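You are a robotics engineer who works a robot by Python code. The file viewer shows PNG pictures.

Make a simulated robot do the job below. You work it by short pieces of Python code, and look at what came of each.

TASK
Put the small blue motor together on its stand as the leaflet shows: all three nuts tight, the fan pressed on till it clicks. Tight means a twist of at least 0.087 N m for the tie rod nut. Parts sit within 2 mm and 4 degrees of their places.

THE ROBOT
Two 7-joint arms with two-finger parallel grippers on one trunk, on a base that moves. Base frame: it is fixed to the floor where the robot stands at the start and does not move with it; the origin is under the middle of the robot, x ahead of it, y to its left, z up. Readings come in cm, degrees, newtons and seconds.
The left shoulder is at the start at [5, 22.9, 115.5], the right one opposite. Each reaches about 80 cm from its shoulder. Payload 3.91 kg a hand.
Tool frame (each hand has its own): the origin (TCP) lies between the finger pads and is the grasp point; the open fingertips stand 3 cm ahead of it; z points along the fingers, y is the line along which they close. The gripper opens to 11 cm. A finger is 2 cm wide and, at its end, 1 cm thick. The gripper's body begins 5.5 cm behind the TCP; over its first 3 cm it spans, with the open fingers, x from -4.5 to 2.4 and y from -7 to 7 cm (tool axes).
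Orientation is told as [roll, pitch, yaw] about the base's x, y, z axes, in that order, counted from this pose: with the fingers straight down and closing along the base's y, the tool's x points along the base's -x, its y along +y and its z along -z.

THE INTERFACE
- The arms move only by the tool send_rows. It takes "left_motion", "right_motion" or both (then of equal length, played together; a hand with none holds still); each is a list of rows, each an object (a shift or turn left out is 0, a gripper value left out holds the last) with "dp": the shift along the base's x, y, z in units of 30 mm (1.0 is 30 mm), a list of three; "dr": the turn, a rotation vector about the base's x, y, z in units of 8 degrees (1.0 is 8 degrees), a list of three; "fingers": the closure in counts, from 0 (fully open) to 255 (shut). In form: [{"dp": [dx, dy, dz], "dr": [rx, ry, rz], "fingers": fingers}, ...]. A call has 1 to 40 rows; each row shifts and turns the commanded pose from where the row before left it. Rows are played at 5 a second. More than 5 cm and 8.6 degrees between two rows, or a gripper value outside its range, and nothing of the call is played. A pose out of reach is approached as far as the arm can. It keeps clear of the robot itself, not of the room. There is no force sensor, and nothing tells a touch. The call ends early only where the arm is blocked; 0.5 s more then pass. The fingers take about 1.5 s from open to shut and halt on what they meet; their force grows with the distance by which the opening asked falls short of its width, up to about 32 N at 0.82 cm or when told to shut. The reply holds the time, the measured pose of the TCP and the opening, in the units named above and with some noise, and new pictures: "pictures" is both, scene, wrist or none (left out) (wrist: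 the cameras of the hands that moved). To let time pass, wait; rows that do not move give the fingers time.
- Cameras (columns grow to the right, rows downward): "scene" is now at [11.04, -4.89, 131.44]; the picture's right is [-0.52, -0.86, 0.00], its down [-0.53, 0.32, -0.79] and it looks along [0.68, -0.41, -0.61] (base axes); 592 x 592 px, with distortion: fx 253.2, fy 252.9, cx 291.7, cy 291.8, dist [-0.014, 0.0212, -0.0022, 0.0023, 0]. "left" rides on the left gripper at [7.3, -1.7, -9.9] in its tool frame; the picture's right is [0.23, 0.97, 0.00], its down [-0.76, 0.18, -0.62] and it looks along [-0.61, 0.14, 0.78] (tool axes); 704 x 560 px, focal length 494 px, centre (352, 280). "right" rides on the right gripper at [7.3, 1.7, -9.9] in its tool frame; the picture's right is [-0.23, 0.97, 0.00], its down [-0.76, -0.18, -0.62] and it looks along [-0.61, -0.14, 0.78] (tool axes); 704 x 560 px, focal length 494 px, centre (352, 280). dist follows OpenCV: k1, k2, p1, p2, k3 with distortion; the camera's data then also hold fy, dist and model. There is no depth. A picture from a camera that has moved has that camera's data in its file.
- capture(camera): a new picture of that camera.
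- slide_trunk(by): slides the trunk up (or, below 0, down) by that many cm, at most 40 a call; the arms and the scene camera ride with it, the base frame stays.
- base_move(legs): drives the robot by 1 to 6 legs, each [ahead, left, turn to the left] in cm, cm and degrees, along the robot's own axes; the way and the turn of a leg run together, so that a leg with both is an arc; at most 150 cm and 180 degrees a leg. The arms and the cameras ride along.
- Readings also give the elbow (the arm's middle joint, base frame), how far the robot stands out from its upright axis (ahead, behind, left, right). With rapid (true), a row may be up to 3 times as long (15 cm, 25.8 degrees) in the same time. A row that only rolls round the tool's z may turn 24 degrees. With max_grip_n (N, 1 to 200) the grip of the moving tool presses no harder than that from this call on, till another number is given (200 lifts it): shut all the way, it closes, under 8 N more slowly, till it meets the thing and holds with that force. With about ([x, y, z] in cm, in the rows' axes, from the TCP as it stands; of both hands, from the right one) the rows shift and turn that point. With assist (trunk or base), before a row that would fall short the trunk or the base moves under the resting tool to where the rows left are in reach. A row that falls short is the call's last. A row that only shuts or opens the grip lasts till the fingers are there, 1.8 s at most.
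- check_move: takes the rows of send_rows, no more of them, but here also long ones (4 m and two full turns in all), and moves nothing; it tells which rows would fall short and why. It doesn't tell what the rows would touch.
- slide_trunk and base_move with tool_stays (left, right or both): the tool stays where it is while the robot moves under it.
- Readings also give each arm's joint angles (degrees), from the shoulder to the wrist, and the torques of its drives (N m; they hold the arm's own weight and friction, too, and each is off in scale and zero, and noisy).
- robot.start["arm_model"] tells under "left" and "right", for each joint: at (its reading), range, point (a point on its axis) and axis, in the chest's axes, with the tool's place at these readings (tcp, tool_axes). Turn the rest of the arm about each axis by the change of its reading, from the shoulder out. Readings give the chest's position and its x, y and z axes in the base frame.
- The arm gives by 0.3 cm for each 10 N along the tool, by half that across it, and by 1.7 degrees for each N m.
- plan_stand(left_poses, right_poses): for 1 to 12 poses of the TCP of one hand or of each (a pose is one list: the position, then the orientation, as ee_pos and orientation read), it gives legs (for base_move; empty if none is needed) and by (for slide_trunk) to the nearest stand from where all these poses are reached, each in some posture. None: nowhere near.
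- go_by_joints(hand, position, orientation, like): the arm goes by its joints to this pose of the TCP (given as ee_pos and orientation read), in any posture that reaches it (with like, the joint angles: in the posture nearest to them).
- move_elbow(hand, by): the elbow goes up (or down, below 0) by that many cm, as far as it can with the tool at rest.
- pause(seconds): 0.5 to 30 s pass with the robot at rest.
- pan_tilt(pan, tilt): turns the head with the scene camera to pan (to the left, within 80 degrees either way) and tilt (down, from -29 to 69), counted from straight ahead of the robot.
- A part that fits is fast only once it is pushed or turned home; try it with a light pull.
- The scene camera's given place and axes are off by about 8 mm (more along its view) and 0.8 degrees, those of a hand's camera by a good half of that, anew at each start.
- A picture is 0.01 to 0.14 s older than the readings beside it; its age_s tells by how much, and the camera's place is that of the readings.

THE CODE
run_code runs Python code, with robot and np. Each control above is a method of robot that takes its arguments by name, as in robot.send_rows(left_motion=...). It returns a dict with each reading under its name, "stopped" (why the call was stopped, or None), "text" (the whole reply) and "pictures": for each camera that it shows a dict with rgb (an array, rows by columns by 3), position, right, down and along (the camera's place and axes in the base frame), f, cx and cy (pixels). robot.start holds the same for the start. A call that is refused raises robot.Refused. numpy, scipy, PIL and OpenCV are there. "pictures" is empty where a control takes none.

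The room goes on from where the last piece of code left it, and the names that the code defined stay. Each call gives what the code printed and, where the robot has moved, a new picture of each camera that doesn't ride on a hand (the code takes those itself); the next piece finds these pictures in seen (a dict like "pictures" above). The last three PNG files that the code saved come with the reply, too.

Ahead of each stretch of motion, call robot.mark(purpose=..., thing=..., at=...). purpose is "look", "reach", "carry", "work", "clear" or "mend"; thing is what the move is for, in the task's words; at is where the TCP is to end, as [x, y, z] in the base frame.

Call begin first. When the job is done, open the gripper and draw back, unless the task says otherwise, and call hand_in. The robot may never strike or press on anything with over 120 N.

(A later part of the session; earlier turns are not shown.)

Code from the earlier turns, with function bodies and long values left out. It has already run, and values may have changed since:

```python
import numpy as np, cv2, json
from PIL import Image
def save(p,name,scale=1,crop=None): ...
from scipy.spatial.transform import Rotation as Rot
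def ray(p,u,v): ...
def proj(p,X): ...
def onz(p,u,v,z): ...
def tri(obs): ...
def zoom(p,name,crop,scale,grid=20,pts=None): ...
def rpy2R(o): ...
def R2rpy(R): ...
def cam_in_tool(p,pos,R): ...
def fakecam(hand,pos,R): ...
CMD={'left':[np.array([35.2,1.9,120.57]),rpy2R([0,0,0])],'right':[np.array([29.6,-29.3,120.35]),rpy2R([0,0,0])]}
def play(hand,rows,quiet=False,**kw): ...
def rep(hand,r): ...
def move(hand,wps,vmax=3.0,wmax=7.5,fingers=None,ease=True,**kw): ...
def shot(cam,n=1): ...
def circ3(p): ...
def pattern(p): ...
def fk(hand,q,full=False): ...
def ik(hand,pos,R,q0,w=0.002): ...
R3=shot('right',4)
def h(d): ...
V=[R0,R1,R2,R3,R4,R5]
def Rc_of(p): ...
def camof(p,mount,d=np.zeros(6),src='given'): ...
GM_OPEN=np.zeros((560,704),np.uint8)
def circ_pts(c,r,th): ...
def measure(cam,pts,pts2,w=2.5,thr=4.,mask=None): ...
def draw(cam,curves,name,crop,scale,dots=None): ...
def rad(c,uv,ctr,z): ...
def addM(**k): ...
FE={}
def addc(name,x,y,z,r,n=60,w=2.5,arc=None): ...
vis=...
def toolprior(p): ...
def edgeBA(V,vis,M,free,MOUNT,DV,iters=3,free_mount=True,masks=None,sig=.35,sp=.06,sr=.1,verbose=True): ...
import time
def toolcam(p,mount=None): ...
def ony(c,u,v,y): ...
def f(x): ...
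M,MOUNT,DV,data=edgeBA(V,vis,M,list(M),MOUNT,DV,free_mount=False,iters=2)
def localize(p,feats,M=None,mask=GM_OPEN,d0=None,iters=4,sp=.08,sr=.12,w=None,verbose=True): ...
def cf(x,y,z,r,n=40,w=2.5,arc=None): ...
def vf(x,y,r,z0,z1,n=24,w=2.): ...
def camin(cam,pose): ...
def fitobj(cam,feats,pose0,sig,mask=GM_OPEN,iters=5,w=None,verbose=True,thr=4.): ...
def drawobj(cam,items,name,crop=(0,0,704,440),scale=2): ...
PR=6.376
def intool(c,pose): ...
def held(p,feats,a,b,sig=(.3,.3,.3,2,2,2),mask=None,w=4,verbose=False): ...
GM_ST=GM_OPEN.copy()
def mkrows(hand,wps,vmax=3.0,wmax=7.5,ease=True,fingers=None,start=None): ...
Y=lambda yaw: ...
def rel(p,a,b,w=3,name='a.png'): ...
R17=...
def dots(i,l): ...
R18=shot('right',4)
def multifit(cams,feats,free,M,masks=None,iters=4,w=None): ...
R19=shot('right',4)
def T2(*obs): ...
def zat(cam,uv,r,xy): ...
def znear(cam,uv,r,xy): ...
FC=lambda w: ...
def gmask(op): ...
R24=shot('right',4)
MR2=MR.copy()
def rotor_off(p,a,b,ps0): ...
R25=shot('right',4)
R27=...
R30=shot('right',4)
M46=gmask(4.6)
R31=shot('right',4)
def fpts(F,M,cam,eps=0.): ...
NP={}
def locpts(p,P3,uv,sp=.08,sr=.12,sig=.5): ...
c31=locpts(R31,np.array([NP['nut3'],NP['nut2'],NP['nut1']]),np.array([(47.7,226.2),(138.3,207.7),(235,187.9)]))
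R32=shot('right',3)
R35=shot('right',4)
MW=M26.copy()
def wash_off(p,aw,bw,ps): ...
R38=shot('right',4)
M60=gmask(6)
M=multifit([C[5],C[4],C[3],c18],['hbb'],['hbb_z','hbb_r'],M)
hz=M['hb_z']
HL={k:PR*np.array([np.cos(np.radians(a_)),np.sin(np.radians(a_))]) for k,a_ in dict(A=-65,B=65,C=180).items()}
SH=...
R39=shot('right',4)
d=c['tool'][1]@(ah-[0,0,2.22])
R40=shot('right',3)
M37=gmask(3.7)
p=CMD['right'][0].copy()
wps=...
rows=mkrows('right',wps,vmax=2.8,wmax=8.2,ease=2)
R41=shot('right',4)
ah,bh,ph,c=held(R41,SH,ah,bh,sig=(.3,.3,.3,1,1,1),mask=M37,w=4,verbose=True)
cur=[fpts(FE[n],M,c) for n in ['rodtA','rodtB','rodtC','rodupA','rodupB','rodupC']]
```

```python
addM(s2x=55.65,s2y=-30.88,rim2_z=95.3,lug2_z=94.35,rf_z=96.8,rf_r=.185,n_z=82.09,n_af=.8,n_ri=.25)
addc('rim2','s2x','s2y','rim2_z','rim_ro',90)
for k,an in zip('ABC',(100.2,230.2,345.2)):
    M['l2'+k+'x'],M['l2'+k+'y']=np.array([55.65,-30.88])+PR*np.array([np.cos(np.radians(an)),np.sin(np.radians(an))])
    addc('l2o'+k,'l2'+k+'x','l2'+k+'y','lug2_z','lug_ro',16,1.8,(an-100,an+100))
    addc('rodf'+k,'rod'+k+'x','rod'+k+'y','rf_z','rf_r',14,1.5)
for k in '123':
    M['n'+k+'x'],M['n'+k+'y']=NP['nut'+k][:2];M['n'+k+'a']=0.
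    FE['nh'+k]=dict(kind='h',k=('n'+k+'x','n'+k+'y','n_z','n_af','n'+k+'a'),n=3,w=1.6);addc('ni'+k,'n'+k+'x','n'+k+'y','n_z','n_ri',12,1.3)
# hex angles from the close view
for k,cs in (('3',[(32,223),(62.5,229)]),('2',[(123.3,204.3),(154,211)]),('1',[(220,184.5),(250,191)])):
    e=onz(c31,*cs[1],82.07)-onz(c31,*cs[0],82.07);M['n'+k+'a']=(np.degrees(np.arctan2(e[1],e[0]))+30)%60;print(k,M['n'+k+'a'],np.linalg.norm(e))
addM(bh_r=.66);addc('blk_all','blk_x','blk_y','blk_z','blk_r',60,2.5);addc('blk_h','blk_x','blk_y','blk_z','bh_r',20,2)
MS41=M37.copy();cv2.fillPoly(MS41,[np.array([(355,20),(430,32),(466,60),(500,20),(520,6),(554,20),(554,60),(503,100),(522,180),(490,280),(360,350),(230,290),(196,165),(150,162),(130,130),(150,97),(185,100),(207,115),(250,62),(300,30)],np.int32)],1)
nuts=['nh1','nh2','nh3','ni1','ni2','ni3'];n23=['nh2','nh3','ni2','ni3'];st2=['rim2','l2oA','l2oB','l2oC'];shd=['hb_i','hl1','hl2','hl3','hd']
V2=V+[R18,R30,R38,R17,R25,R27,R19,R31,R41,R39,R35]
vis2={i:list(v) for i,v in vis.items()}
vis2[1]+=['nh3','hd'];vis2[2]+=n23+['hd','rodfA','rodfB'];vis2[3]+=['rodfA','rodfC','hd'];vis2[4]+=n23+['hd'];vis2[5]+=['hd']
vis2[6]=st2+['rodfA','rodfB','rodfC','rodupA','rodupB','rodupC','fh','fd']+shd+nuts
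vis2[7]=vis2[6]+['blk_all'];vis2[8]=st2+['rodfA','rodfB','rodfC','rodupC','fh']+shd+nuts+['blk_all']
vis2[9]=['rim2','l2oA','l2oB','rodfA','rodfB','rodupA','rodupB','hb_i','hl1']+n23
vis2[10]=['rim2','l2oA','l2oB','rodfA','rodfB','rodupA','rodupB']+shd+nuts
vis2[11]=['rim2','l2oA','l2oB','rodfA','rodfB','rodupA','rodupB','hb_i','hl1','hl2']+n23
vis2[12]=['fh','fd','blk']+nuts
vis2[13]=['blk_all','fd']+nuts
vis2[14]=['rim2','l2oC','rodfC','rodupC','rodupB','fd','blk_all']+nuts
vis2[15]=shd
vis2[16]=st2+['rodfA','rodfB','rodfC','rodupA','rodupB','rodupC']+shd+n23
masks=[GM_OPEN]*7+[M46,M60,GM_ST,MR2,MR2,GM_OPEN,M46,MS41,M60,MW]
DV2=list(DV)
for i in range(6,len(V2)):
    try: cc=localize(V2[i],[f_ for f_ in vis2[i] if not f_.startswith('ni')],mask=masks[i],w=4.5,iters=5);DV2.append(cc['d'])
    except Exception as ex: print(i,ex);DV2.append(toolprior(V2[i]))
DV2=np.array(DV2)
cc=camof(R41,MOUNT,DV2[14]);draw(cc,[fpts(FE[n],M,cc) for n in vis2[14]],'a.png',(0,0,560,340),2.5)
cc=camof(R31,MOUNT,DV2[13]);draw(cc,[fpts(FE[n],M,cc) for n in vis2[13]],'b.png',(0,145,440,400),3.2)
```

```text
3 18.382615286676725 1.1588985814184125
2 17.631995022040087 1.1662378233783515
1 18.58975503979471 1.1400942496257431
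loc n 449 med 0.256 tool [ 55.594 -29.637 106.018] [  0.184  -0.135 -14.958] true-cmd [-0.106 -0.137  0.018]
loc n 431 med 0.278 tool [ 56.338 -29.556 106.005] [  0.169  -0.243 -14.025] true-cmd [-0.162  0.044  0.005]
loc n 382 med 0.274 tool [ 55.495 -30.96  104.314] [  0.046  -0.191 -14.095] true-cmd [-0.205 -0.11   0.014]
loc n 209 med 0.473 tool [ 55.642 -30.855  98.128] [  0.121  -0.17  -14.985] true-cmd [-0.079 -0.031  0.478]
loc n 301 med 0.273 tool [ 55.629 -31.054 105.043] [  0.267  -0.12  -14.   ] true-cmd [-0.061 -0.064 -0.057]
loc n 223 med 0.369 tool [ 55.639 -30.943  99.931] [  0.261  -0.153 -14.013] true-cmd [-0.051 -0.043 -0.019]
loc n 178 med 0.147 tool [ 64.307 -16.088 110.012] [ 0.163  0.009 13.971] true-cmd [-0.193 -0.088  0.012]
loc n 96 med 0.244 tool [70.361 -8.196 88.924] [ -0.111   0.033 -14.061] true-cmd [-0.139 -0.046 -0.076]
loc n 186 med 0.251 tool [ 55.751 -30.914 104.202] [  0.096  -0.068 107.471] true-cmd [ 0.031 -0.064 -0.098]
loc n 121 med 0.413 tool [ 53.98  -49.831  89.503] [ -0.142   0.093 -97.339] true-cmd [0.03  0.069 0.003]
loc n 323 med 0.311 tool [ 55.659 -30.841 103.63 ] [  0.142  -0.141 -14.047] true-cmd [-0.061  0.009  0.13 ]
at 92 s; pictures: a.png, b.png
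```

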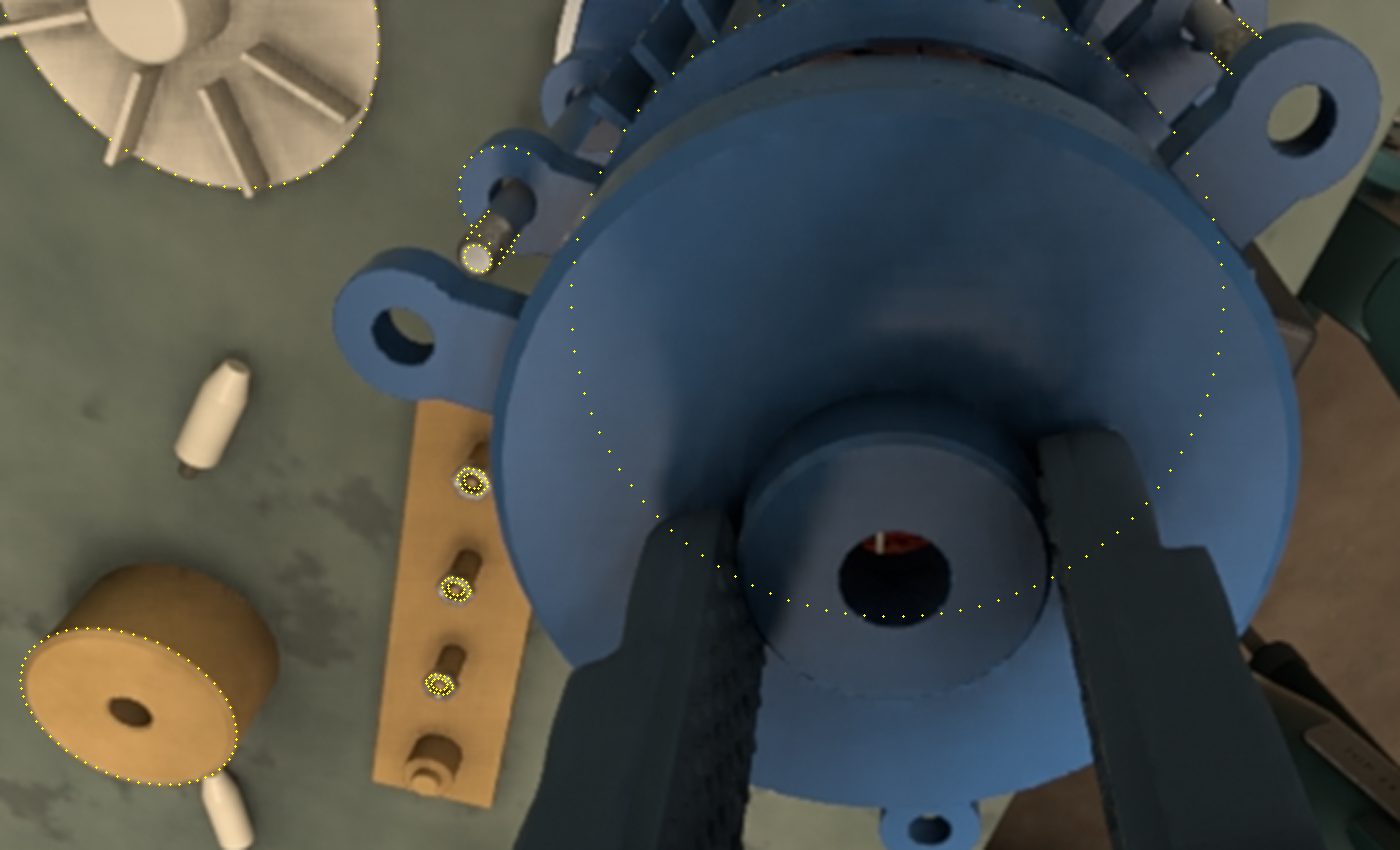

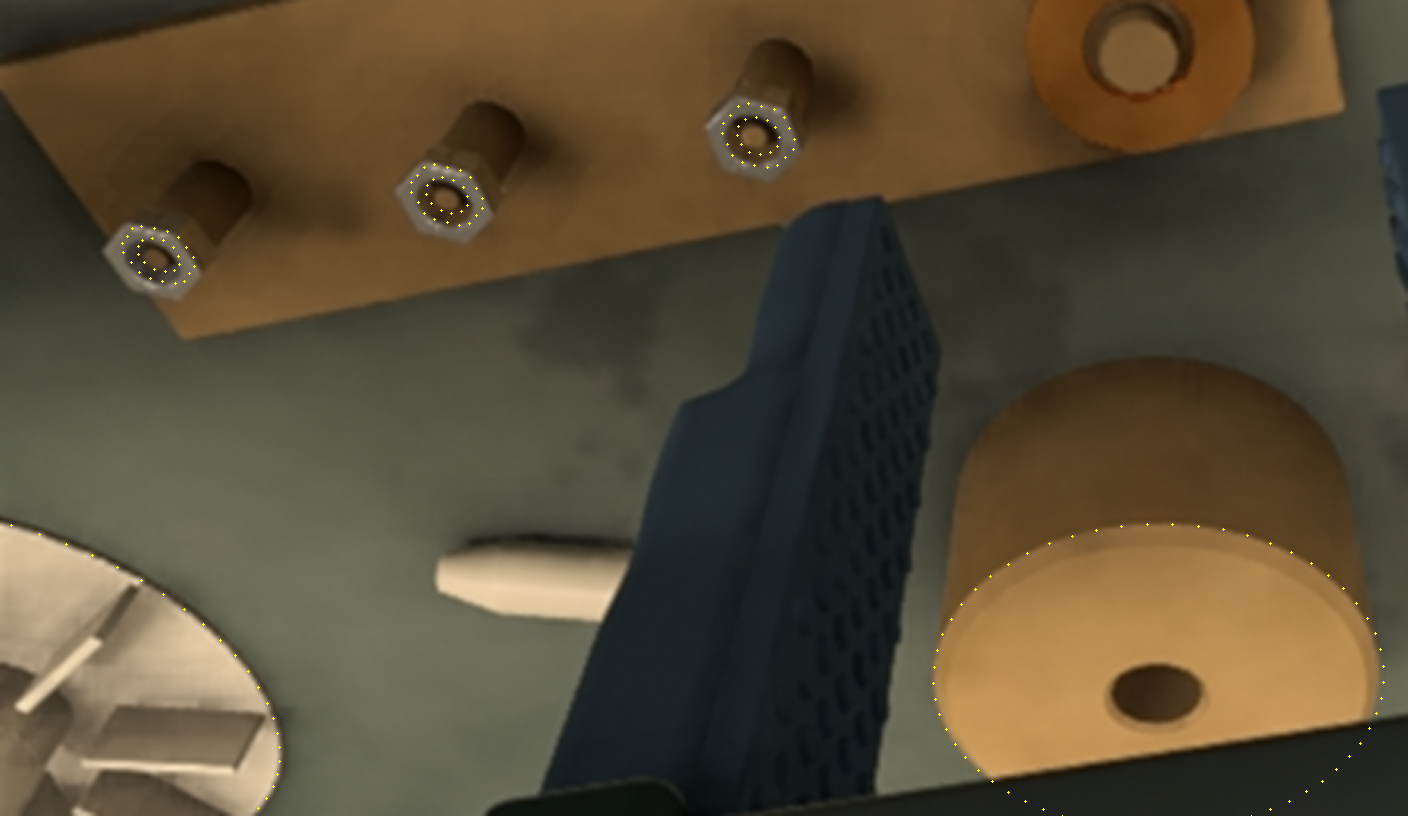

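```python
addM(n_af=.98,n_ri=.3,thr_r=.29)
for k in 'ABC': FE['rodup'+k]=dict(kind='v',k=('rod'+k+'x','rod'+k+'y','thr_r'),z=(95.7,96.55),n=12,w=1.6);FE['rod'+k]['z']=(85.7,95.2);addc('rodt'+k,'rod'+k+'x','rod'+k+'y','rod_z','thr_r',8,1.5,'far')
M['rod_z']=96.68
for i in vis2: vis2[i]=[('blk_h' if f_=='blk_all' else f_) for f_ in vis2[i] if f_!='blk']
def edgeBA2(V,vis,M,free,MOUNT,DV,masks,iters=3,sig=.35,sp=.07,sr=.12,mpri=None,msig=(.1,.1,.001,.3,.3,.3),loose=()):
    pri=np.array([toolprior(p) for p in V]);nv=len(V);mpri=MOUNT.copy() if mpri is None else mpri
    SP=np.array([[sp*(5 if i in loose else 1)]*3+[sr*(3 if i in loose else 1)]*3 for i in range(nv)])
    for it in range(iters):
        data=[]
        for i,p in enumerate(V):
            c=camof(p,MOUNT,DV[i])
            for nm in vis[i]:
                F=FE[nm];q,n,ok=measure(c,fpts(F,M,c),fpts(F,M,c,.01),F['w'],mask=masks[i])
                if ok.any(): data.append((i,nm,q[ok],n[ok],ok))
        def rs(m,d,MM,sel):
            cs={i:camof(V[i],m,d[i]) for i in {data[j][0] for j in sel}}
            return [((np.atleast_2d(proj(cs[data[j][0]],fpts(FE[data[j][1]],MM,cs[data[j][0]])[data[j][4]]))-data[j][2])*data[j][3]).sum(1) for j in sel]
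        off=np.cumsum([0]+[len(x[2]) for x in data]);al=list(range(len(data)));M0=dict(M)
        for gn in range(4):
            r0=rs(MOUNT,DV,M,al);r=np.concatenate(r0);J=np.zeros((len(r),6+6*nv+len(free)));e=1e-4
            def col(k,sel,m,d,MM):
                for j,x in zip(sel,rs(m,d,MM,sel)): J[off[j]:off[j+1],k]=(x-r0[j])/e
            if gn in(0,2):
                for k in range(6):
                    m=MOUNT.copy();m[k]+=e;col(k,al,m,DV,M)
                    for i in range(nv):
                        d=DV.copy();d[i,k]+=e;col(6+6*i+k,[j for j in al if data[j][0]==i],MOUNT,d,M)
                for k,key in enumerate(free):
                    sel=[j for j in al if key in FE[data[j][1]]['k']]
                    if sel: MM=dict(M);MM[key]+=e;col(6+6*nv+k,sel,MOUNT,DV,MM)
                Jk=J
            w=.36/sig**2/(1+(r/sig)**2)
            ps_=np.r_[msig,SP.ravel(),np.ones(len(free))];dx0=np.r_[MOUNT-mpri,(DV-pri).ravel(),[M[k]-M0[k] for k in free]]
            H=Jk.T@(Jk*w[:,None])+np.diag(1/ps_**2);g=Jk.T@(w*r)+dx0/ps_**2;dx=-np.linalg.solve(H,g)
            MOUNT=MOUNT+dx[:6];DV=DV+dx[6:6+6*nv].reshape(-1,6);M=dict(M)
            for k,key in enumerate(free): M[key]+=dx[6+6*nv+k]
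        print('it',it,'n',len(r),'med',np.median(abs(r)).round(3),'mount',MOUNT,'sd',np.sqrt(np.diag(np.linalg.inv(H))[:6]))
    return M,MOUNT,DV
free=sorted({k for v in vis2.values() for nm in v for k in FE[nm]['k'] if isinstance(k,str)})
t0=time.time()
M2,MOUNT2,DV3=edgeBA2(V2,vis2,M,free,MOUNT,DV2,masks,iters=5,loose=(9,))
print(time.time()-t0);print({k:round(float(M2[k]),3) for k in free})
for pre,ks in (('rod','ABC'),('l2','ABC'),('lug','ABC'),('hl','213')): pattern(np.array([[M2[pre+k+'x'],M2[pre+k+'y']] for k in ks]))
for i,p in enumerate(V2):
    c=camof(p,MOUNT2,DV3[i]);print(i,'true-cmd',c['tool'][0]-p['cmd'][0],np.degrees(Rot.from_matrix(c['tool'][1]@p['cmd'][1].T).as_rotvec()),'true-given',DV3[i])
```

```text
it 0 n 6709 med 0.148 mount [ 0.678 -0.077 -0.239 -0.077 -0.206  0.127] sd [0.029 0.029 0.001 0.034 0.037 0.08 ]
it 1 n 6784 med 0.141 mount [ 0.678 -0.075 -0.239 -0.08  -0.204  0.133] sd [0.029 0.029 0.001 0.034 0.036 0.08 ]
it 2 n 6875 med 0.14 mount [ 0.678 -0.076 -0.239 -0.083 -0.205  0.13 ] sd [0.029 0.028 0.001 0.034 0.036 0.079]
it 3 n 6914 med 0.141 mount [ 0.678 -0.077 -0.239 -0.083 -0.205  0.13 ] sd [0.029 0.028 0.001 0.034 0.036 0.079]
it 4 n 6915 med 0.141 mount [ 0.678 -0.077 -0.239 -0.083 -0.205  0.131] sd [0.029 0.028 0.001 0.034 0.036 0.079]
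4.583521842956543
{'bh_r': 0.641, 'blk_x': 78.664, 'blk_y': -12.063, 'blk_z': 83.54, 'boss_ri': 1.5, 'boss_ro': 2.107, 'boss_z': 86.053, 'bx': 55.604, 'by': -30.8, 'fd_r': 4.608, 'fd_z': 79.838, 'fh_r': 1.058, 'fh_z': 82.329, 'fx': 73.106, 'fy': -32.26, 'hb_ri': 0.648, 'hb_ro': 1.83, 'hb_z': 83.017, 'hd_r': 4.912, 'hd_z': 81.854, 'hl1x': 48.992, 'hl1y': -45.831, 'hl2x': 59.694, 'hl2y': -47.213, 'hl3x': 52.263, 'hl3y': -56.119, 'hl_ri': 0.329, 'hl_z': 80.835, 'hx': 53.901, 'hy': -49.939, 'l2Ax': 54.54, 'l2Ay': -24.519, 'l2Bx': 51.55, 'l2By': -35.741, 'l2Cx': 61.839, 'l2Cy': -32.458, 'lug2_z': 94.21, 'lugAx': 76.698, 'lugAy': -57.143, 'lugBx': 75.652, 'lugBy': -45.599, 'lugCx': 67.134, 'lugCy': -52.193, 'lug_ri': 0.315, 'lug_ro': 0.836, 'lug_zb': 81.641, 'lug_zt': 87.644, 'n1a': 16.85, 'n1x': 69.175, 'n1y': -12.673, 'n2a': 16.372, 'n2x': 68.153, 'n2y': -16.543, 'n3a': 16.389, 'n3x': 67.123, 'n3y': -20.407, 'n_af': 1.015, 'n_ri': 0.323, 'n_z': 82.092, 'rf_r': 0.203, 'rf_z': 96.731, 'rim2_z': 95.196, 'rim_ro': 5.196, 'rim_z': 88.609, 'ring_ri': 3.978, 'ring_ro': 4.372, 'ring_z': 86.647, 'rodAx': 54.473, 'rodAy': -24.503, 'rodBx': 51.506, 'rodBy': -35.716, 'rodCx': 61.787, 'rodCy': -32.436, 'rod_r': 0.264, 'rod_z': 96.589, 's2x': 55.669, 's2y': -30.818, 'sx': 73.511, 'sy': -51.611, 'thr_r': 0.294}
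ctr [ 55.601 -30.801] r 6.39801046443364 ang [100.16  230.202 345.192] gaps [130.043 114.989 114.968]
ctr [ 55.649 -30.824] r 6.401818390198107 ang [ 99.978 230.188 345.21 ] gaps [130.211 115.022 114.767]
ctr [ 73.497 -51.613] r 6.389074056505964 ang [300.069  70.29  185.205] gaps [130.221 114.915 114.864]
ctr [ 53.902 -49.934] r 6.3988652283236584 ang [ 25.161 140.118 255.155] gaps [114.957 115.037 130.006]
0 true-cmd [-0.018  0.016  0.025] [0.062 0.018 0.025] true-given [-0.047  0.028  0.044 -0.028  0.053  0.081]
1 true-cmd [0.053 0.013 0.001] [ 0.082  0.067 -0.007] true-given [ 0.048 -0.019  0.029  0.03   0.11   0.021]
2 true-cmd [0.013 0.008 0.006] [ 0.084  0.046 -0.259] true-given [-0.003 -0.071 -0.087  0.031  0.027 -0.116]
3 true-cmd [-0.005  0.089  0.04 ] [-0.137  0.25   0.167] true-given [ 0.066 -0.047 -0.023 -0.028  0.064  0.081]
4 true-cmd [-0.019 -0.033  0.033] [0.107 0.128 0.045] true-given [ 0.038 -0.082  0.038  0.025  0.088  0.035]
5 true-cmd [-0.096 -0.007 -0.083] [-0.052 -0.105  0.111] true-given [-0.012  0.064  0.02   0.003  0.068 -0.019]
6 true-cmd [-0.033 -0.14  -0.026] [ 0.023 -0.172 -0.315] true-given [-0.011  0.044  0.07   0.034  0.031 -0.002]
7 true-cmd [-0.091  0.04  -0.017] [ 0.01  -0.253 -0.003] true-given [-0.059  0.016 -0.033 -0.009  0.062 -0.016]
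8 true-cmd [-0.134 -0.124 -0.013] [-0.085 -0.159 -0.05 ] true-given [ 0.09   0.047  0.048 -0.084  0.006  0.041]
9 true-cmd [-0.002 -0.052  0.437] [-0.007 -0.119 -0.343] true-given [ 0.057  0.081  0.092 -0.004  0.011  0.011]
10 true-cmd [ 0.028 -0.075 -0.1  ] [ 0.122 -0.093  0.039] true-given [ 0.007  0.051  0.027  0.018 -0.008 -0.022]
11 true-cmd [ 0.033 -0.064 -0.061] [ 0.137 -0.118  0.013] true-given [ 0.106  0.166  0.043  0.035 -0.017  0.066]
12 true-cmd [-0.131 -0.11   0.018] [ 0.206 -0.059  0.063] true-given [ 0.082  0.107 -0.009 -0.109  0.141 -0.018]
13 true-cmd [-0.045 -0.01  -0.138] [-0.077 -0.058 -0.014] true-given [-0.029  0.025 -0.011  0.036 -0.093  0.028]
14 true-cmd [ 0.077  0.078 -0.149] [-0.03  -0.004 -0.173] true-given [-0.008 -0.089  0.082 -0.021 -0.035  0.004]
15 true-cmd [-0.025 -0.029 -0.068] [ 0.088  0.122 -0.061] true-given [ 0.09   0.109  0.106  0.067 -0.052  0.048]
16 true-cmd [ 0.019 -0.006  0.101] [ 0.019 -0.1   -0.017] true-given [ 0.012  0.004  0.065  0.023  0.04  -0.025]
at 92 s; pictures: none, as the robot has not moved
```

```python
M,MOUNT,DV3=edgeBA2(V2,vis2,M2,free,MOUNT2,DV3,masks,iters=2,loose=(9,),mpri=np.array([.61,-.11,-.239,-.08,-.2,.13]),msig=(.02,.01,.001,.3,.3,.3))
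print({k:round(float(M[k]),3) for k in ['bx','by','s2x','s2y','rim2_z','rf_z','hb_z','hd_z','hl_z','fh_z','fd_z','n_z','boss_z']})
PR=6.4;B=np.array([M['bx'],M['by']])
RODS={k:np.array([M['rod'+k+'x'],M['rod'+k+'y'],M['rf_z']]) for k in 'ABC'}
LUG=HL={k:PR*np.array([np.cos(np.radians(a_)),np.sin(np.radians(a_))]) for k,a_ in dict(A=-65,B=65,C=180).items()}
hz=M['hb_z'];HLZ=M['hl_z']-hz;HDZ=M['hd_z']-hz
SH=[cf(0,0,0,.665,24,2),cf(0,0,HDZ,M['hd_r'],90,2),cf(0,0,HDZ,1.87,20,2,'near'),cf(0,0,HDZ-.235,5.095,40,1.5,'near')]
for k in 'ABC': SH+=[cf(*HL[k],HLZ,.34,14,1.8,'far'),cf(*HL[k],HLZ,.836,14,1.8,'far')]
M37=gmask(3.7)
def shield_off(p,ah,bh,feats,w=4):
    ah,bh,ph,c=held(p,SH,ah,bh,sig=(.3,.3,.3,1,1,1),mask=M37,w=4,verbose=True)
    c=localize(p,feats,mask=MS41,w=w,iters=5);tp,tR=c['tool'];o=tp+tR@ah;R=tR@bh
    print('in tool',ah,bh[:,2],'centre-stator',o-[M['s2x'],M['s2y'],M['rim2_z']+2.87],'axis',R[:,2],'yaw',np.degrees(np.arctan2(R[1,0],R[0,0])))
    for k in 'ABC': print(k,'lug bottom - rod tip',o+R@np.r_[HL[k],HLZ-.7]-RODS[k])
    draw(c,[fpts(FE[n],M,c) for n in feats],'a.png',(0,0,570,340),2.45)
    return ah,bh,c,o
f41=['rim2','l2oC','rodfC','rodupC','rodupB','fd','blk_h']+nuts
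ah,bh,c,o=shield_off(R41,ah,bh,f41)
```

```text
it 0 n 6917 med 0.14 mount [ 0.633 -0.106 -0.239 -0.095 -0.182  0.126] sd [0.017 0.009 0.001 0.033 0.035 0.065]
it 1 n 6918 med 0.14 mount [ 0.633 -0.106 -0.239 -0.095 -0.182  0.127] sd [0.017 0.009 0.001 0.033 0.035 0.065]
{'bx': 55.613, 'by': -30.819, 's2x': 55.678, 's2y': -30.838, 'rim2_z': 95.217, 'rf_z': 96.752, 'hb_z': 83.048, 'hd_z': 81.885, 'hl_z': 80.867, 'fh_z': 82.362, 'fd_z': 79.874, 'n_z': 82.127, 'boss_z': 86.084}
fit n 167 med 0.281 pose [ 55.735 -30.74  101.875  -0.248   0.171 165.027] sd [0.005 0.004 0.008 0.071 0.104 0.06 ]
loc n 166 med 0.118 tool [ 55.792 -30.827 104.152] [ -0.      0.008 107.523] true-cmd [ 0.072  0.023 -0.148]
in tool [-0.034  0.017  2.31 ] [-0.003 -0.004 -1.   ] centre-stator [0.087 0.038 3.755] axis [0.003 0.004 1.   ] yaw 164.97343330109803
A lug bottom - rod tip [0.166 0.022 2.185]
B lug bottom - rod tip [0.121 0.017 2.241]
C lug bottom - rod tip [ 0.153 -0.019  2.2  ]
at 92 s; pictures: a.png
```

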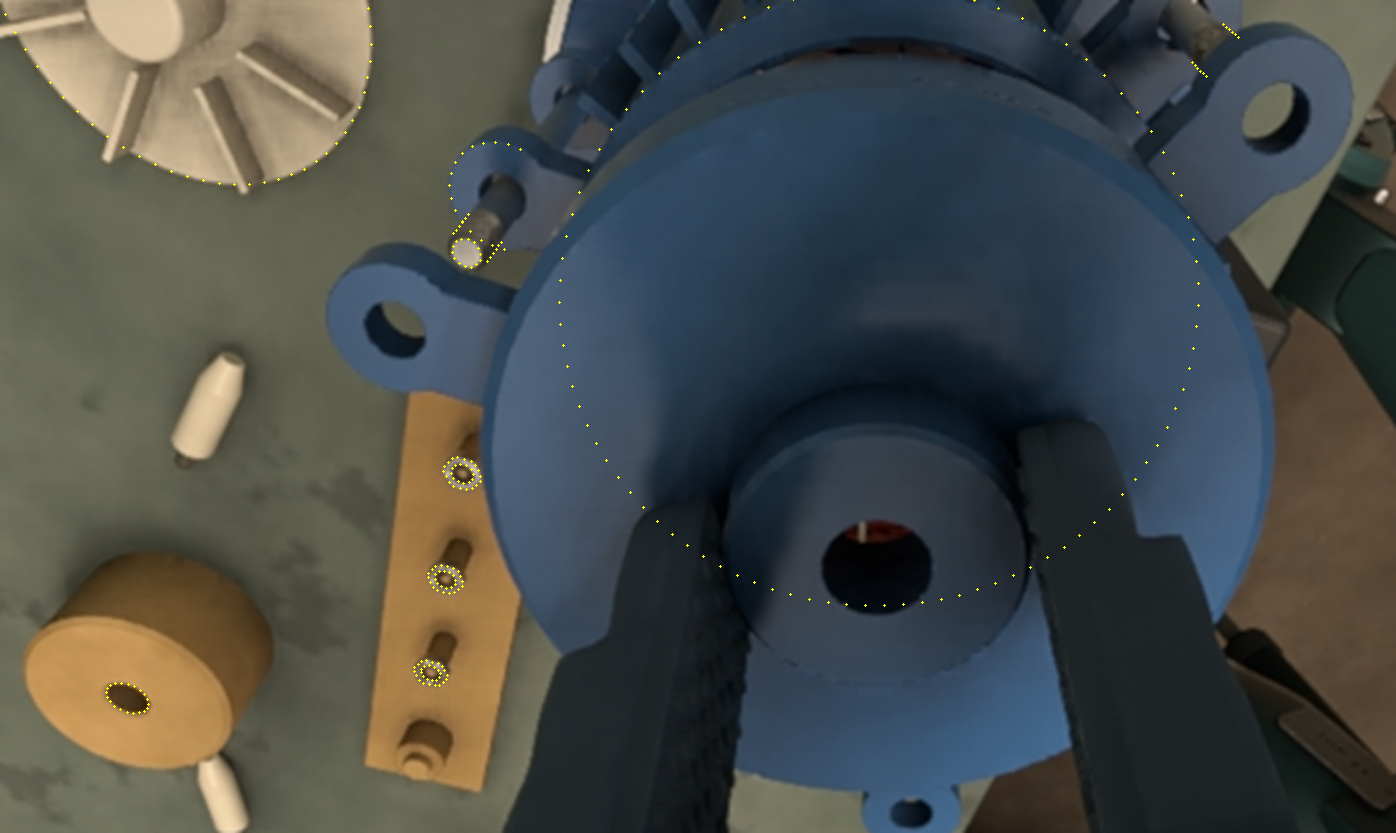

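```python
p=CMD['right'][0].copy()
move('right',[(p+[-.07,-.015,-.5],Y(-252.15)),(p+[-.07,-.015,-1.85],None)],vmax=.5)
R42=shot('right',4)
f42=['l2oC','rodupC','rodupB','fd','blk_h','nh1','nh2','ni1','ni2']
FE['rodmidB']=dict(kind='v',k=('rodBx','rodBy','rod_r'),z=(94.4,95.4),n=12,w=1.6);FE['rodmidC']=dict(kind='v',k=('rodCx','rodCy','rod_r'),z=(94.4,95.4),n=12,w=1.6)
ah,bh,c,o=shield_off(R42,ah,bh,f42+['rodmidB','rodmidC'])
im=np.hstack([R42['rgb'][60:180,120:240],R42['rgb'][0:120,450:570]]);save(im,'b.png',6)
```

```text
t 93.3 cmd [ 55.65  -30.865 102.45 ] [  0.     0.   107.85] | meas [55.68, -30.96, 102.28] [0.0, 0.0, 107.9] open 3.74 
   q [109.3, 50.7, -101.1, 117.6, -77.5, 88.0, 123.2] tau [11.2, -0.97, 6.79, -1.36, -0.13, 0.01, 0.0] elb [35.32, -53.25, 122.16] chest [22.28, -2.66, 115.23]
fit n 162 med 0.296 pose [ 55.577 -30.847 100.096  -0.212   0.203 165.393] sd [0.005 0.004 0.008 0.071 0.106 0.06 ]
loc n 97 med 0.135 tool [ 55.651 -30.943 102.351] [  0.052   0.019 107.847] true-cmd [ 0.001 -0.078 -0.099]
in tool [-0.032  0.018  2.311] [-0.003 -0.004 -1.   ] centre-stator [-0.055 -0.081  1.953] axis [0.004 0.005 1.   ] yaw 165.38518620409585
A lug bottom - rod tip [-0.026 -0.107  0.383]
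B lug bottom - rod tip [ 0.01  -0.133  0.446]
C lug bottom - rod tip [ 0.018 -0.095  0.391]
at 93 s; pictures: scene, a.png, b.png
```

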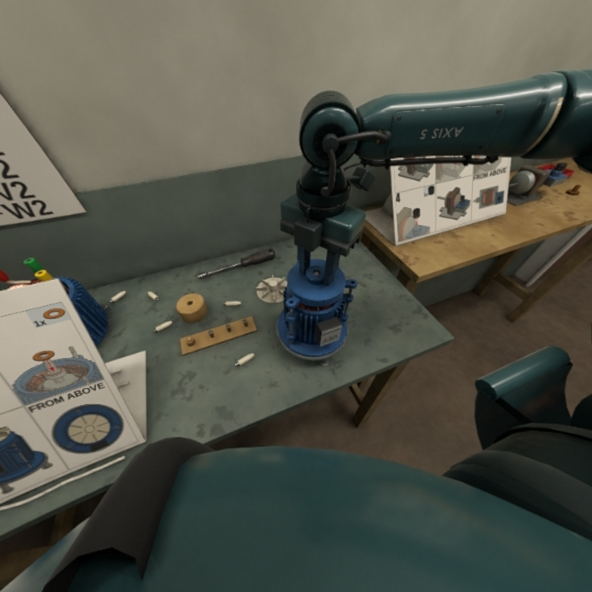

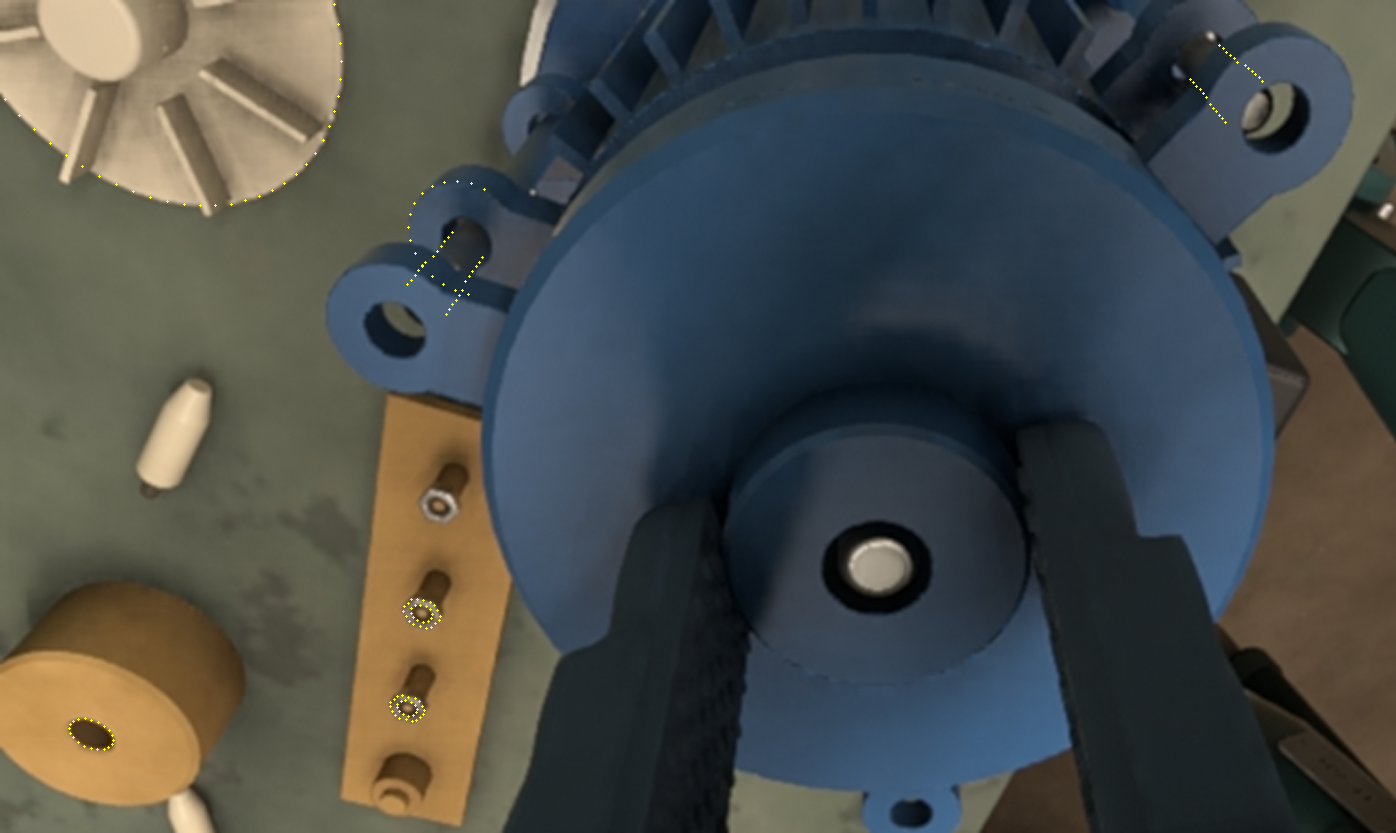

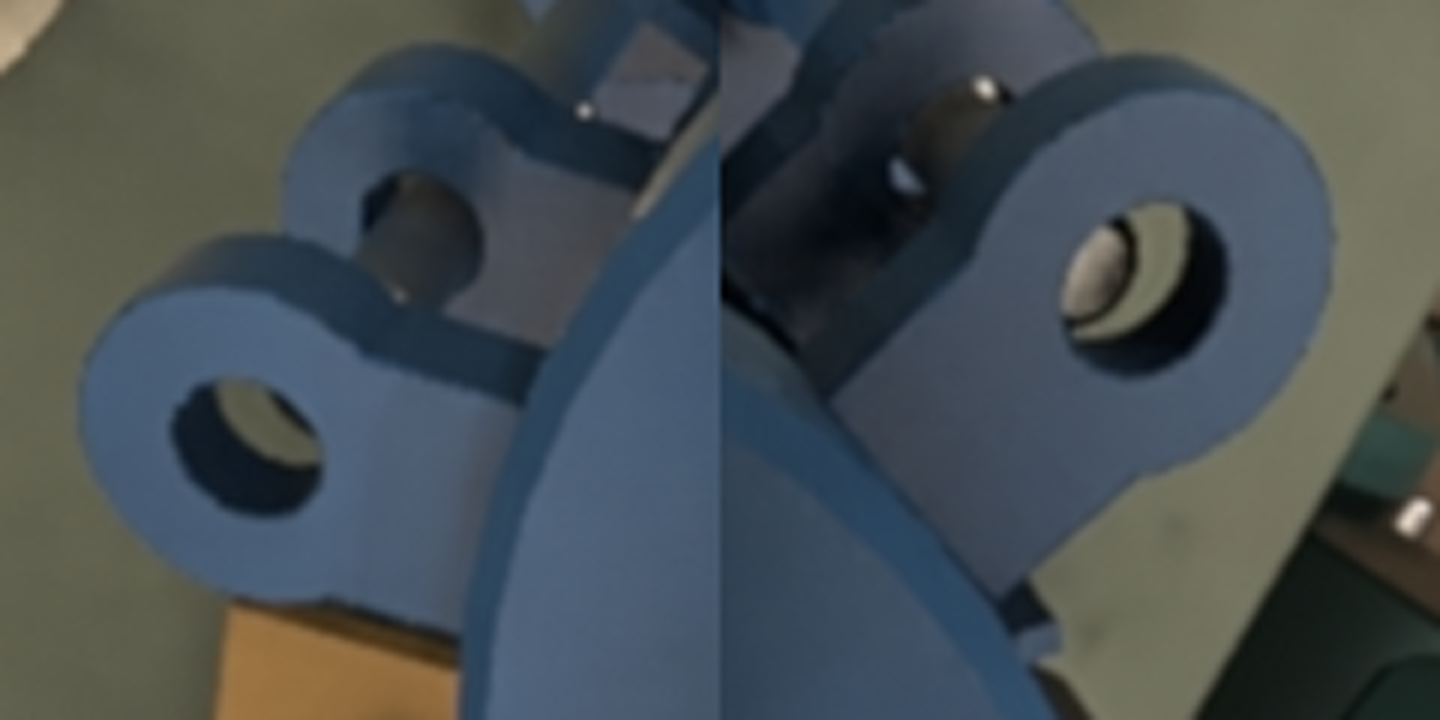

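```python
p=CMD['right'][0].copy()
r=move('right',[(p+[.015,.06,-.15],Y(-252.22)),(p+[.015,.06,-1.15],None)],vmax=.25)
R43=shot('right',4)
f43=['l2oC','fd','blk_h','nh1','nh2','nh3','ni1','ni2','ni3']
ah,bh,c,o=shield_off(R43,ah,bh,f43)
im=np.hstack([R43['rgb'][60:180,120:240],R43['rgb'][0:120,450:570]]);save(im,'b.png',6)
```

```text
t 94.9 cmd [ 55.665 -30.805 101.3  ] [  0.     0.   107.78] | meas [55.66, -30.89, 101.17] [0.1, 0.1, 107.9] open 3.74 
   q [108.0, 50.4, -101.8, 117.8, -78.9, 86.8, 123.7] tau [11.05, -0.85, 6.94, -1.33, -0.22, -0.19, 0.0] elb [35.57, -52.74, 121.36] chest [22.29, -2.67, 115.22]
fit n 142 med 0.283 pose [ 55.646 -30.81   98.93   -0.381   0.029 165.273] sd [0.005 0.005 0.009 0.081 0.118 0.068]
loc n 116 med 0.136 tool [ 55.704 -30.828 101.18 ] [  0.169   0.019 107.834] true-cmd [ 0.039 -0.023 -0.12 ]
in tool [-0.034  0.025  2.326] [-0.007 -0.001 -1.   ] centre-stator [-0.014  0.031  0.767] axis [0.002 0.008 1.   ] yaw 165.21267069662943
A lug bottom - rod tip [ 0.041 -0.001 -0.827]
B lug bottom - rod tip [ 0.043 -0.018 -0.733]
C lug bottom - rod tip [ 0.061 -0.01  -0.776]
at 95 s; pictures: scene, a.png, b.png
```

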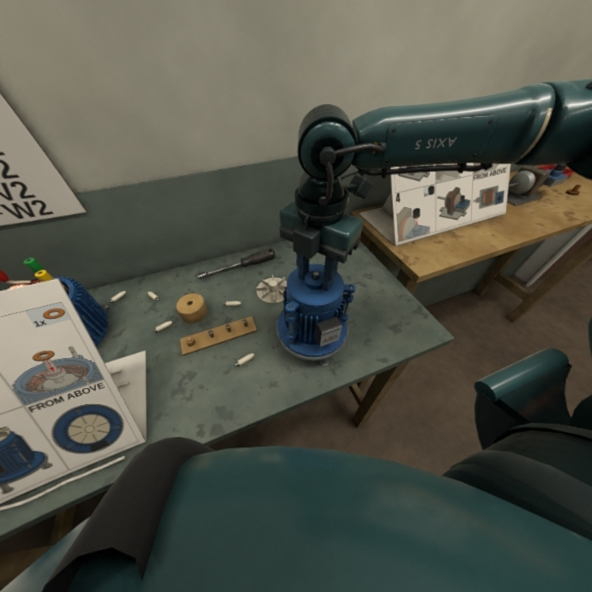

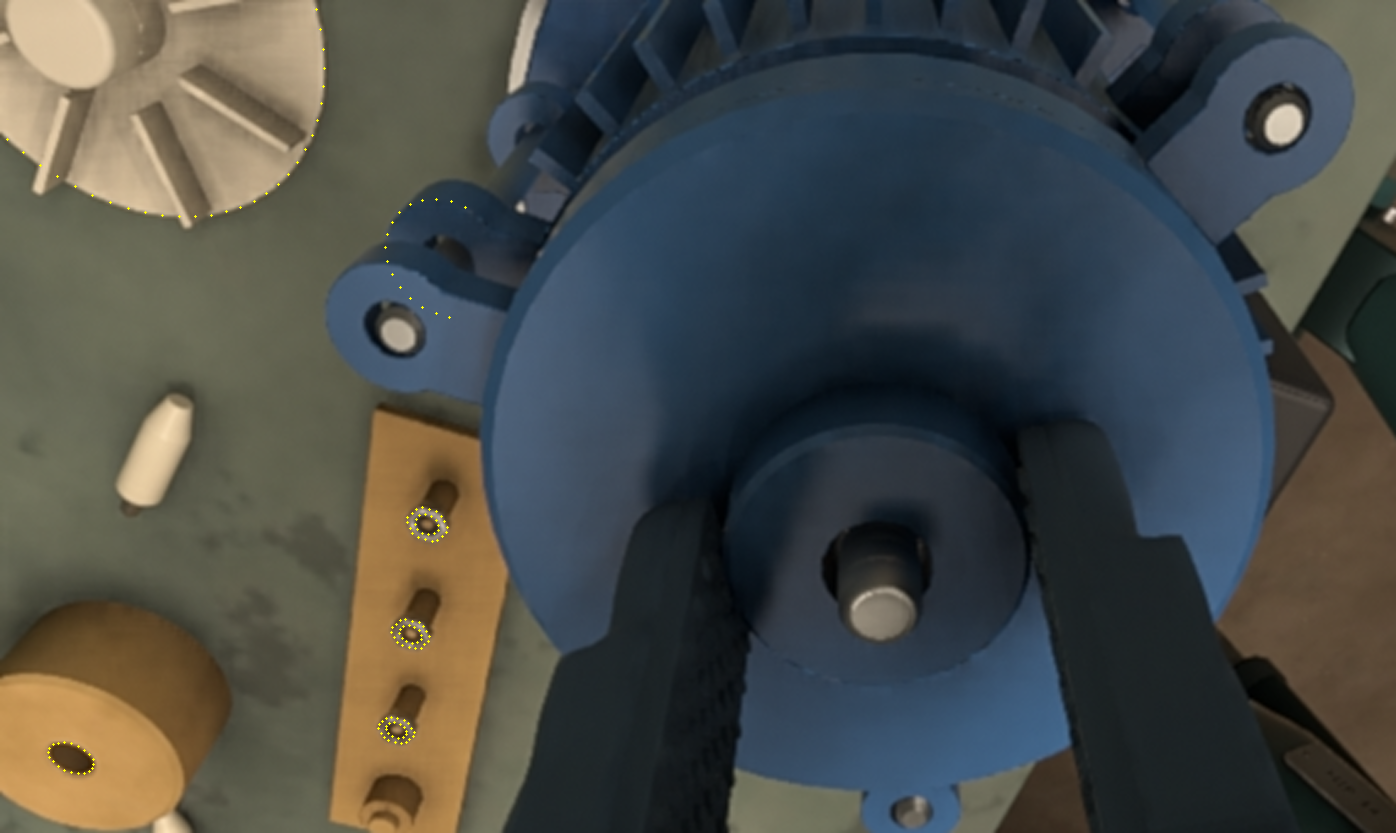

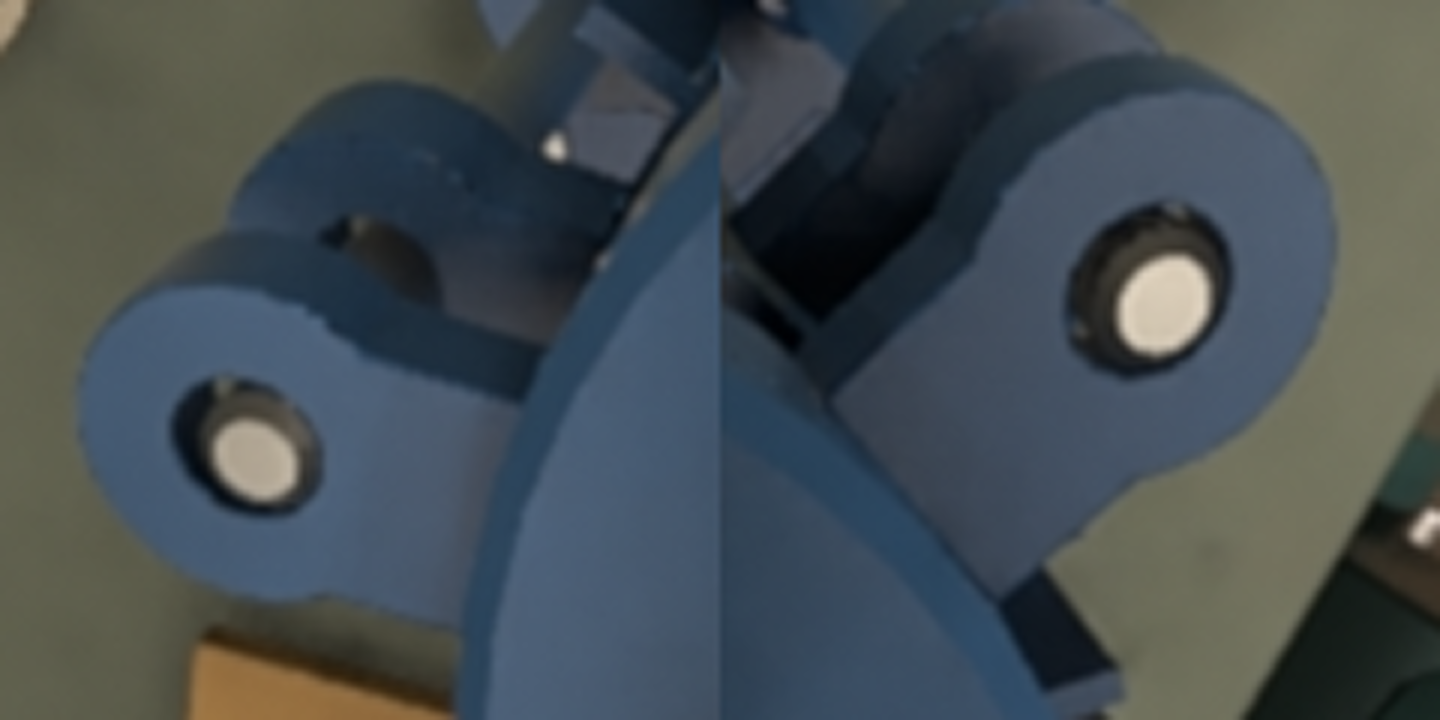

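```python
robot.mark(purpose="work", thing="end shield", at=[55.66,-30.82,100.3])
p=CMD['right'][0].copy()
r=move('right',[(p+[-.005,-.005,-1.35],None)],vmax=.25)
R44=shot('right',4)
f44=['rodfB','rodfC','rodfA','fd','blk_h','nh1','nh2','nh3','ni1','ni2','ni3']
MS41[20:80,505:545]=0;MS41[120:165,140:175]=0;MS41[325:350,360:385]=0
ah,bh,c,o=shield_off(R44,ah,bh,f44)
im=np.hstack([R44['rgb'][60:180,120:240],R44['rgb'][0:120,450:570]]);save(im,'b.png',6)
```

```text
t 96.3 cmd [ 55.66 -30.81  99.95] [  0.     0.   107.78] | meas [55.61, -30.79, 100.63] [-0.3, 0.0, 107.9] open 3.74 
   q [107.1, 50.6, -102.0, 118.1, -79.9, 86.0, 123.7] tau [6.65, -2.76, 3.4, -0.77, -0.29, -0.5, 0.0] elb [35.74, -53.0, 121.05] chest [22.34, -2.64, 115.36]
fit n 130 med 0.299 pose [ 55.657 -30.748  97.883   0.001  -0.144 165.092] sd [0.006 0.005 0.009 0.086 0.123 0.072]
loc n 150 med 0.144 tool [ 55.697 -30.871 100.524] [ -0.174  -0.047 107.816] true-cmd [ 0.037 -0.061  0.574]
in tool [-0.031  0.023  2.326] [-0.002  0.    -1.   ] centre-stator [-0.007 -0.007  0.111] axis [-0.003  0.     1.   ] yaw 165.05042447648137
A lug bottom - rod tip [ 0.08  -0.013 -1.439]
B lug bottom - rod tip [ 0.05  -0.022 -1.448]
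C lug bottom - rod tip [ 0.077 -0.044 -1.414]
at 96 s; pictures: scene, a.png, b.png
```

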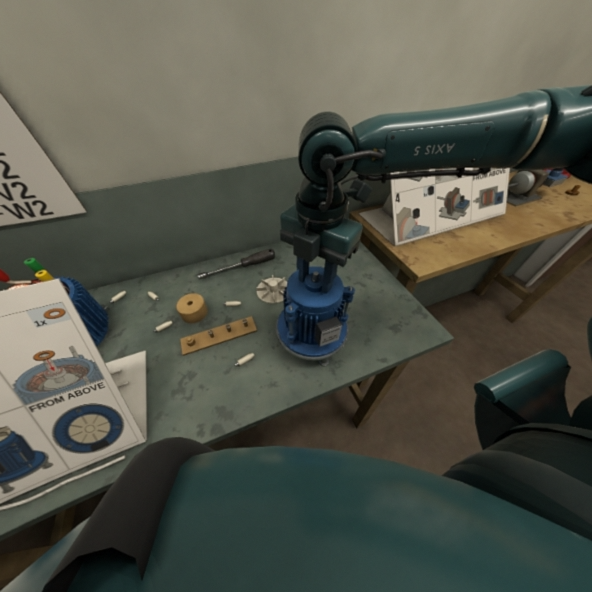

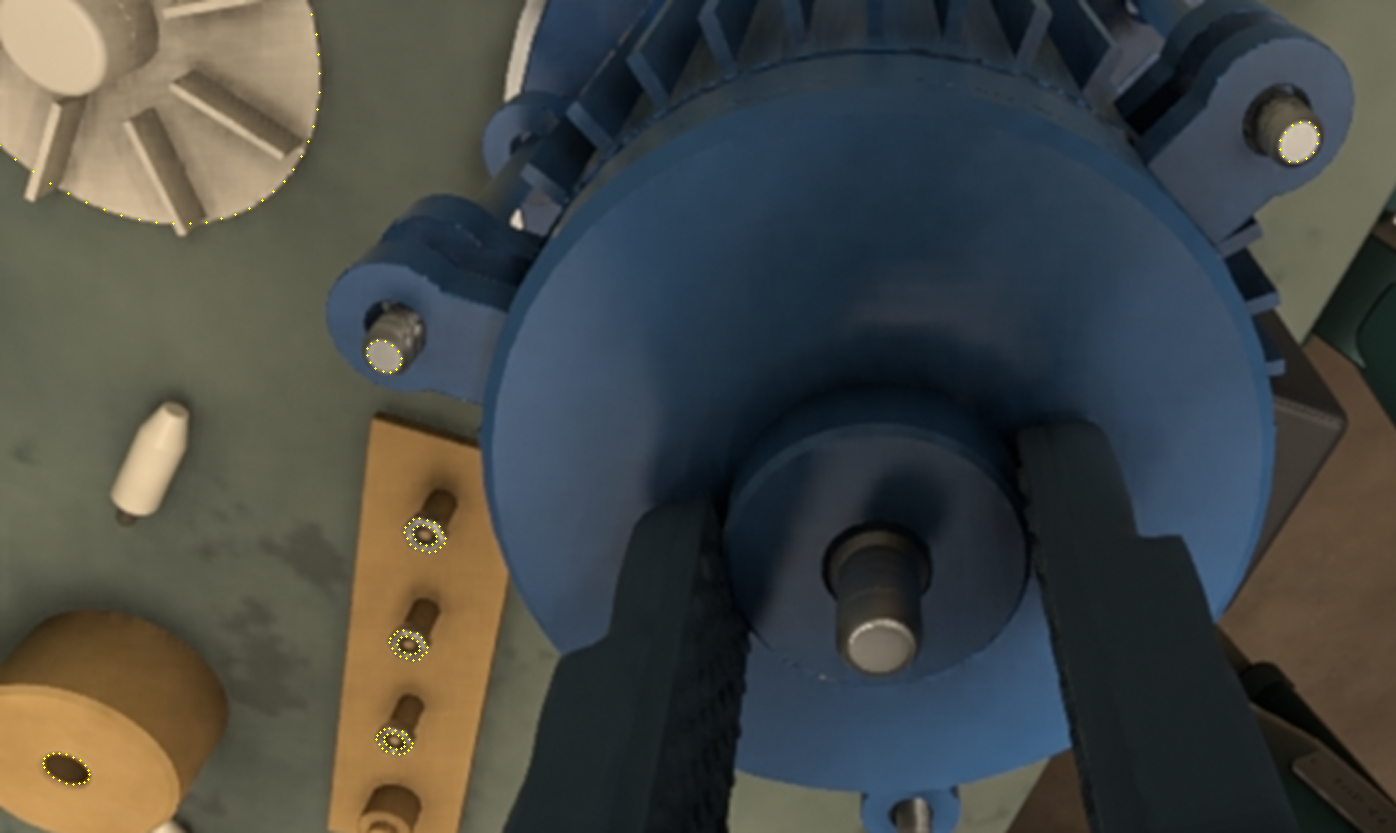

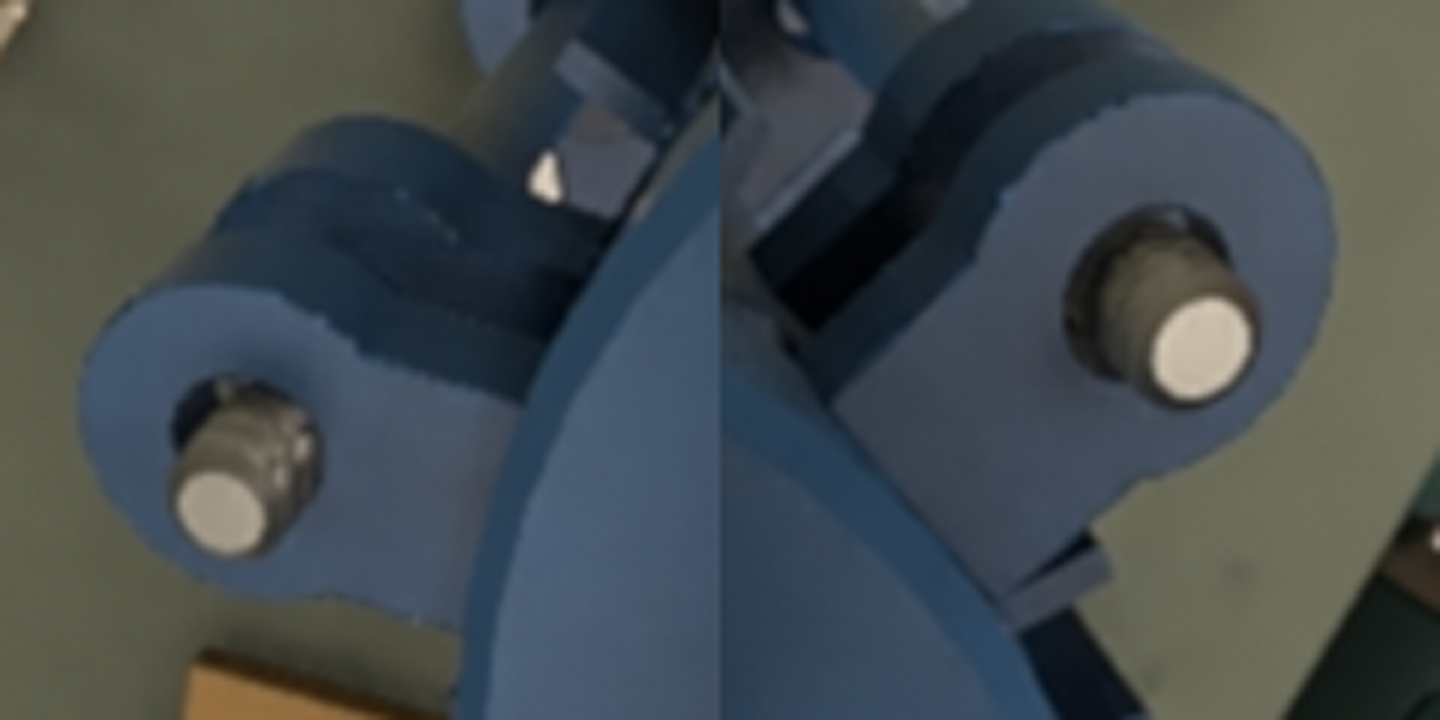

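```python
tiles=[]
tcn=toolcam(R3)
for p_,op in ((R3,10.98),(R39,6.04),(R31,4.63),(R32,3.81),(R35,2.61),(R24,1.15)):
    row=[]
    for sg in(-1,1):
        q=proj(tcn,[0,sg*(op/2+.5),3.3]).astype(int);x0,y0=q[0]-45,q[1]-50
        t=cv2.resize(np.clip((p_['rgb'][y0:y0+90,x0:x0+90]/255.)**.7*300,0,255).astype(np.uint8),None,fx=5,fy=5,interpolation=cv2.INTER_CUBIC).copy()
        for u in range((x0//10+1)*10,x0+90,10): cv2.line(t,(int((u-x0+.5)*5),0),(int((u-x0+.5)*5),8),(255,255,0));cv2.putText(t,str(u),(int((u-x0)*5)-10,20),0,.35,(255,255,0))
        for v in range((y0//10+1)*10,y0+90,10): cv2.line(t,(0,int((v-y0+.5)*5)),(8,int((v-y0+.5)*5)),(255,255,0));cv2.putText(t,str(v),(10,int((v-y0)*5)+6),0,.35,(255,255,0))
        print(op,sg,x0,y0);row.append(t)
    tiles.append(np.vstack(row))
Image.fromarray(np.hstack(tiles[:3])).save('a.png');Image.fromarray(np.hstack(tiles[3:])).save('b.png')
```

```text
10.98 -1 135 199
10.98 1 508 123
6.04 -1 205 185
6.04 1 424 140
4.63 -1 226 181
4.63 1 401 145
3.81 -1 238 178
3.81 1 387 148
2.61 -1 256 175
2.61 1 368 152
1.15 -1 278 170
1.15 1 345 157
at 96 s; pictures: a.png, b.png
```

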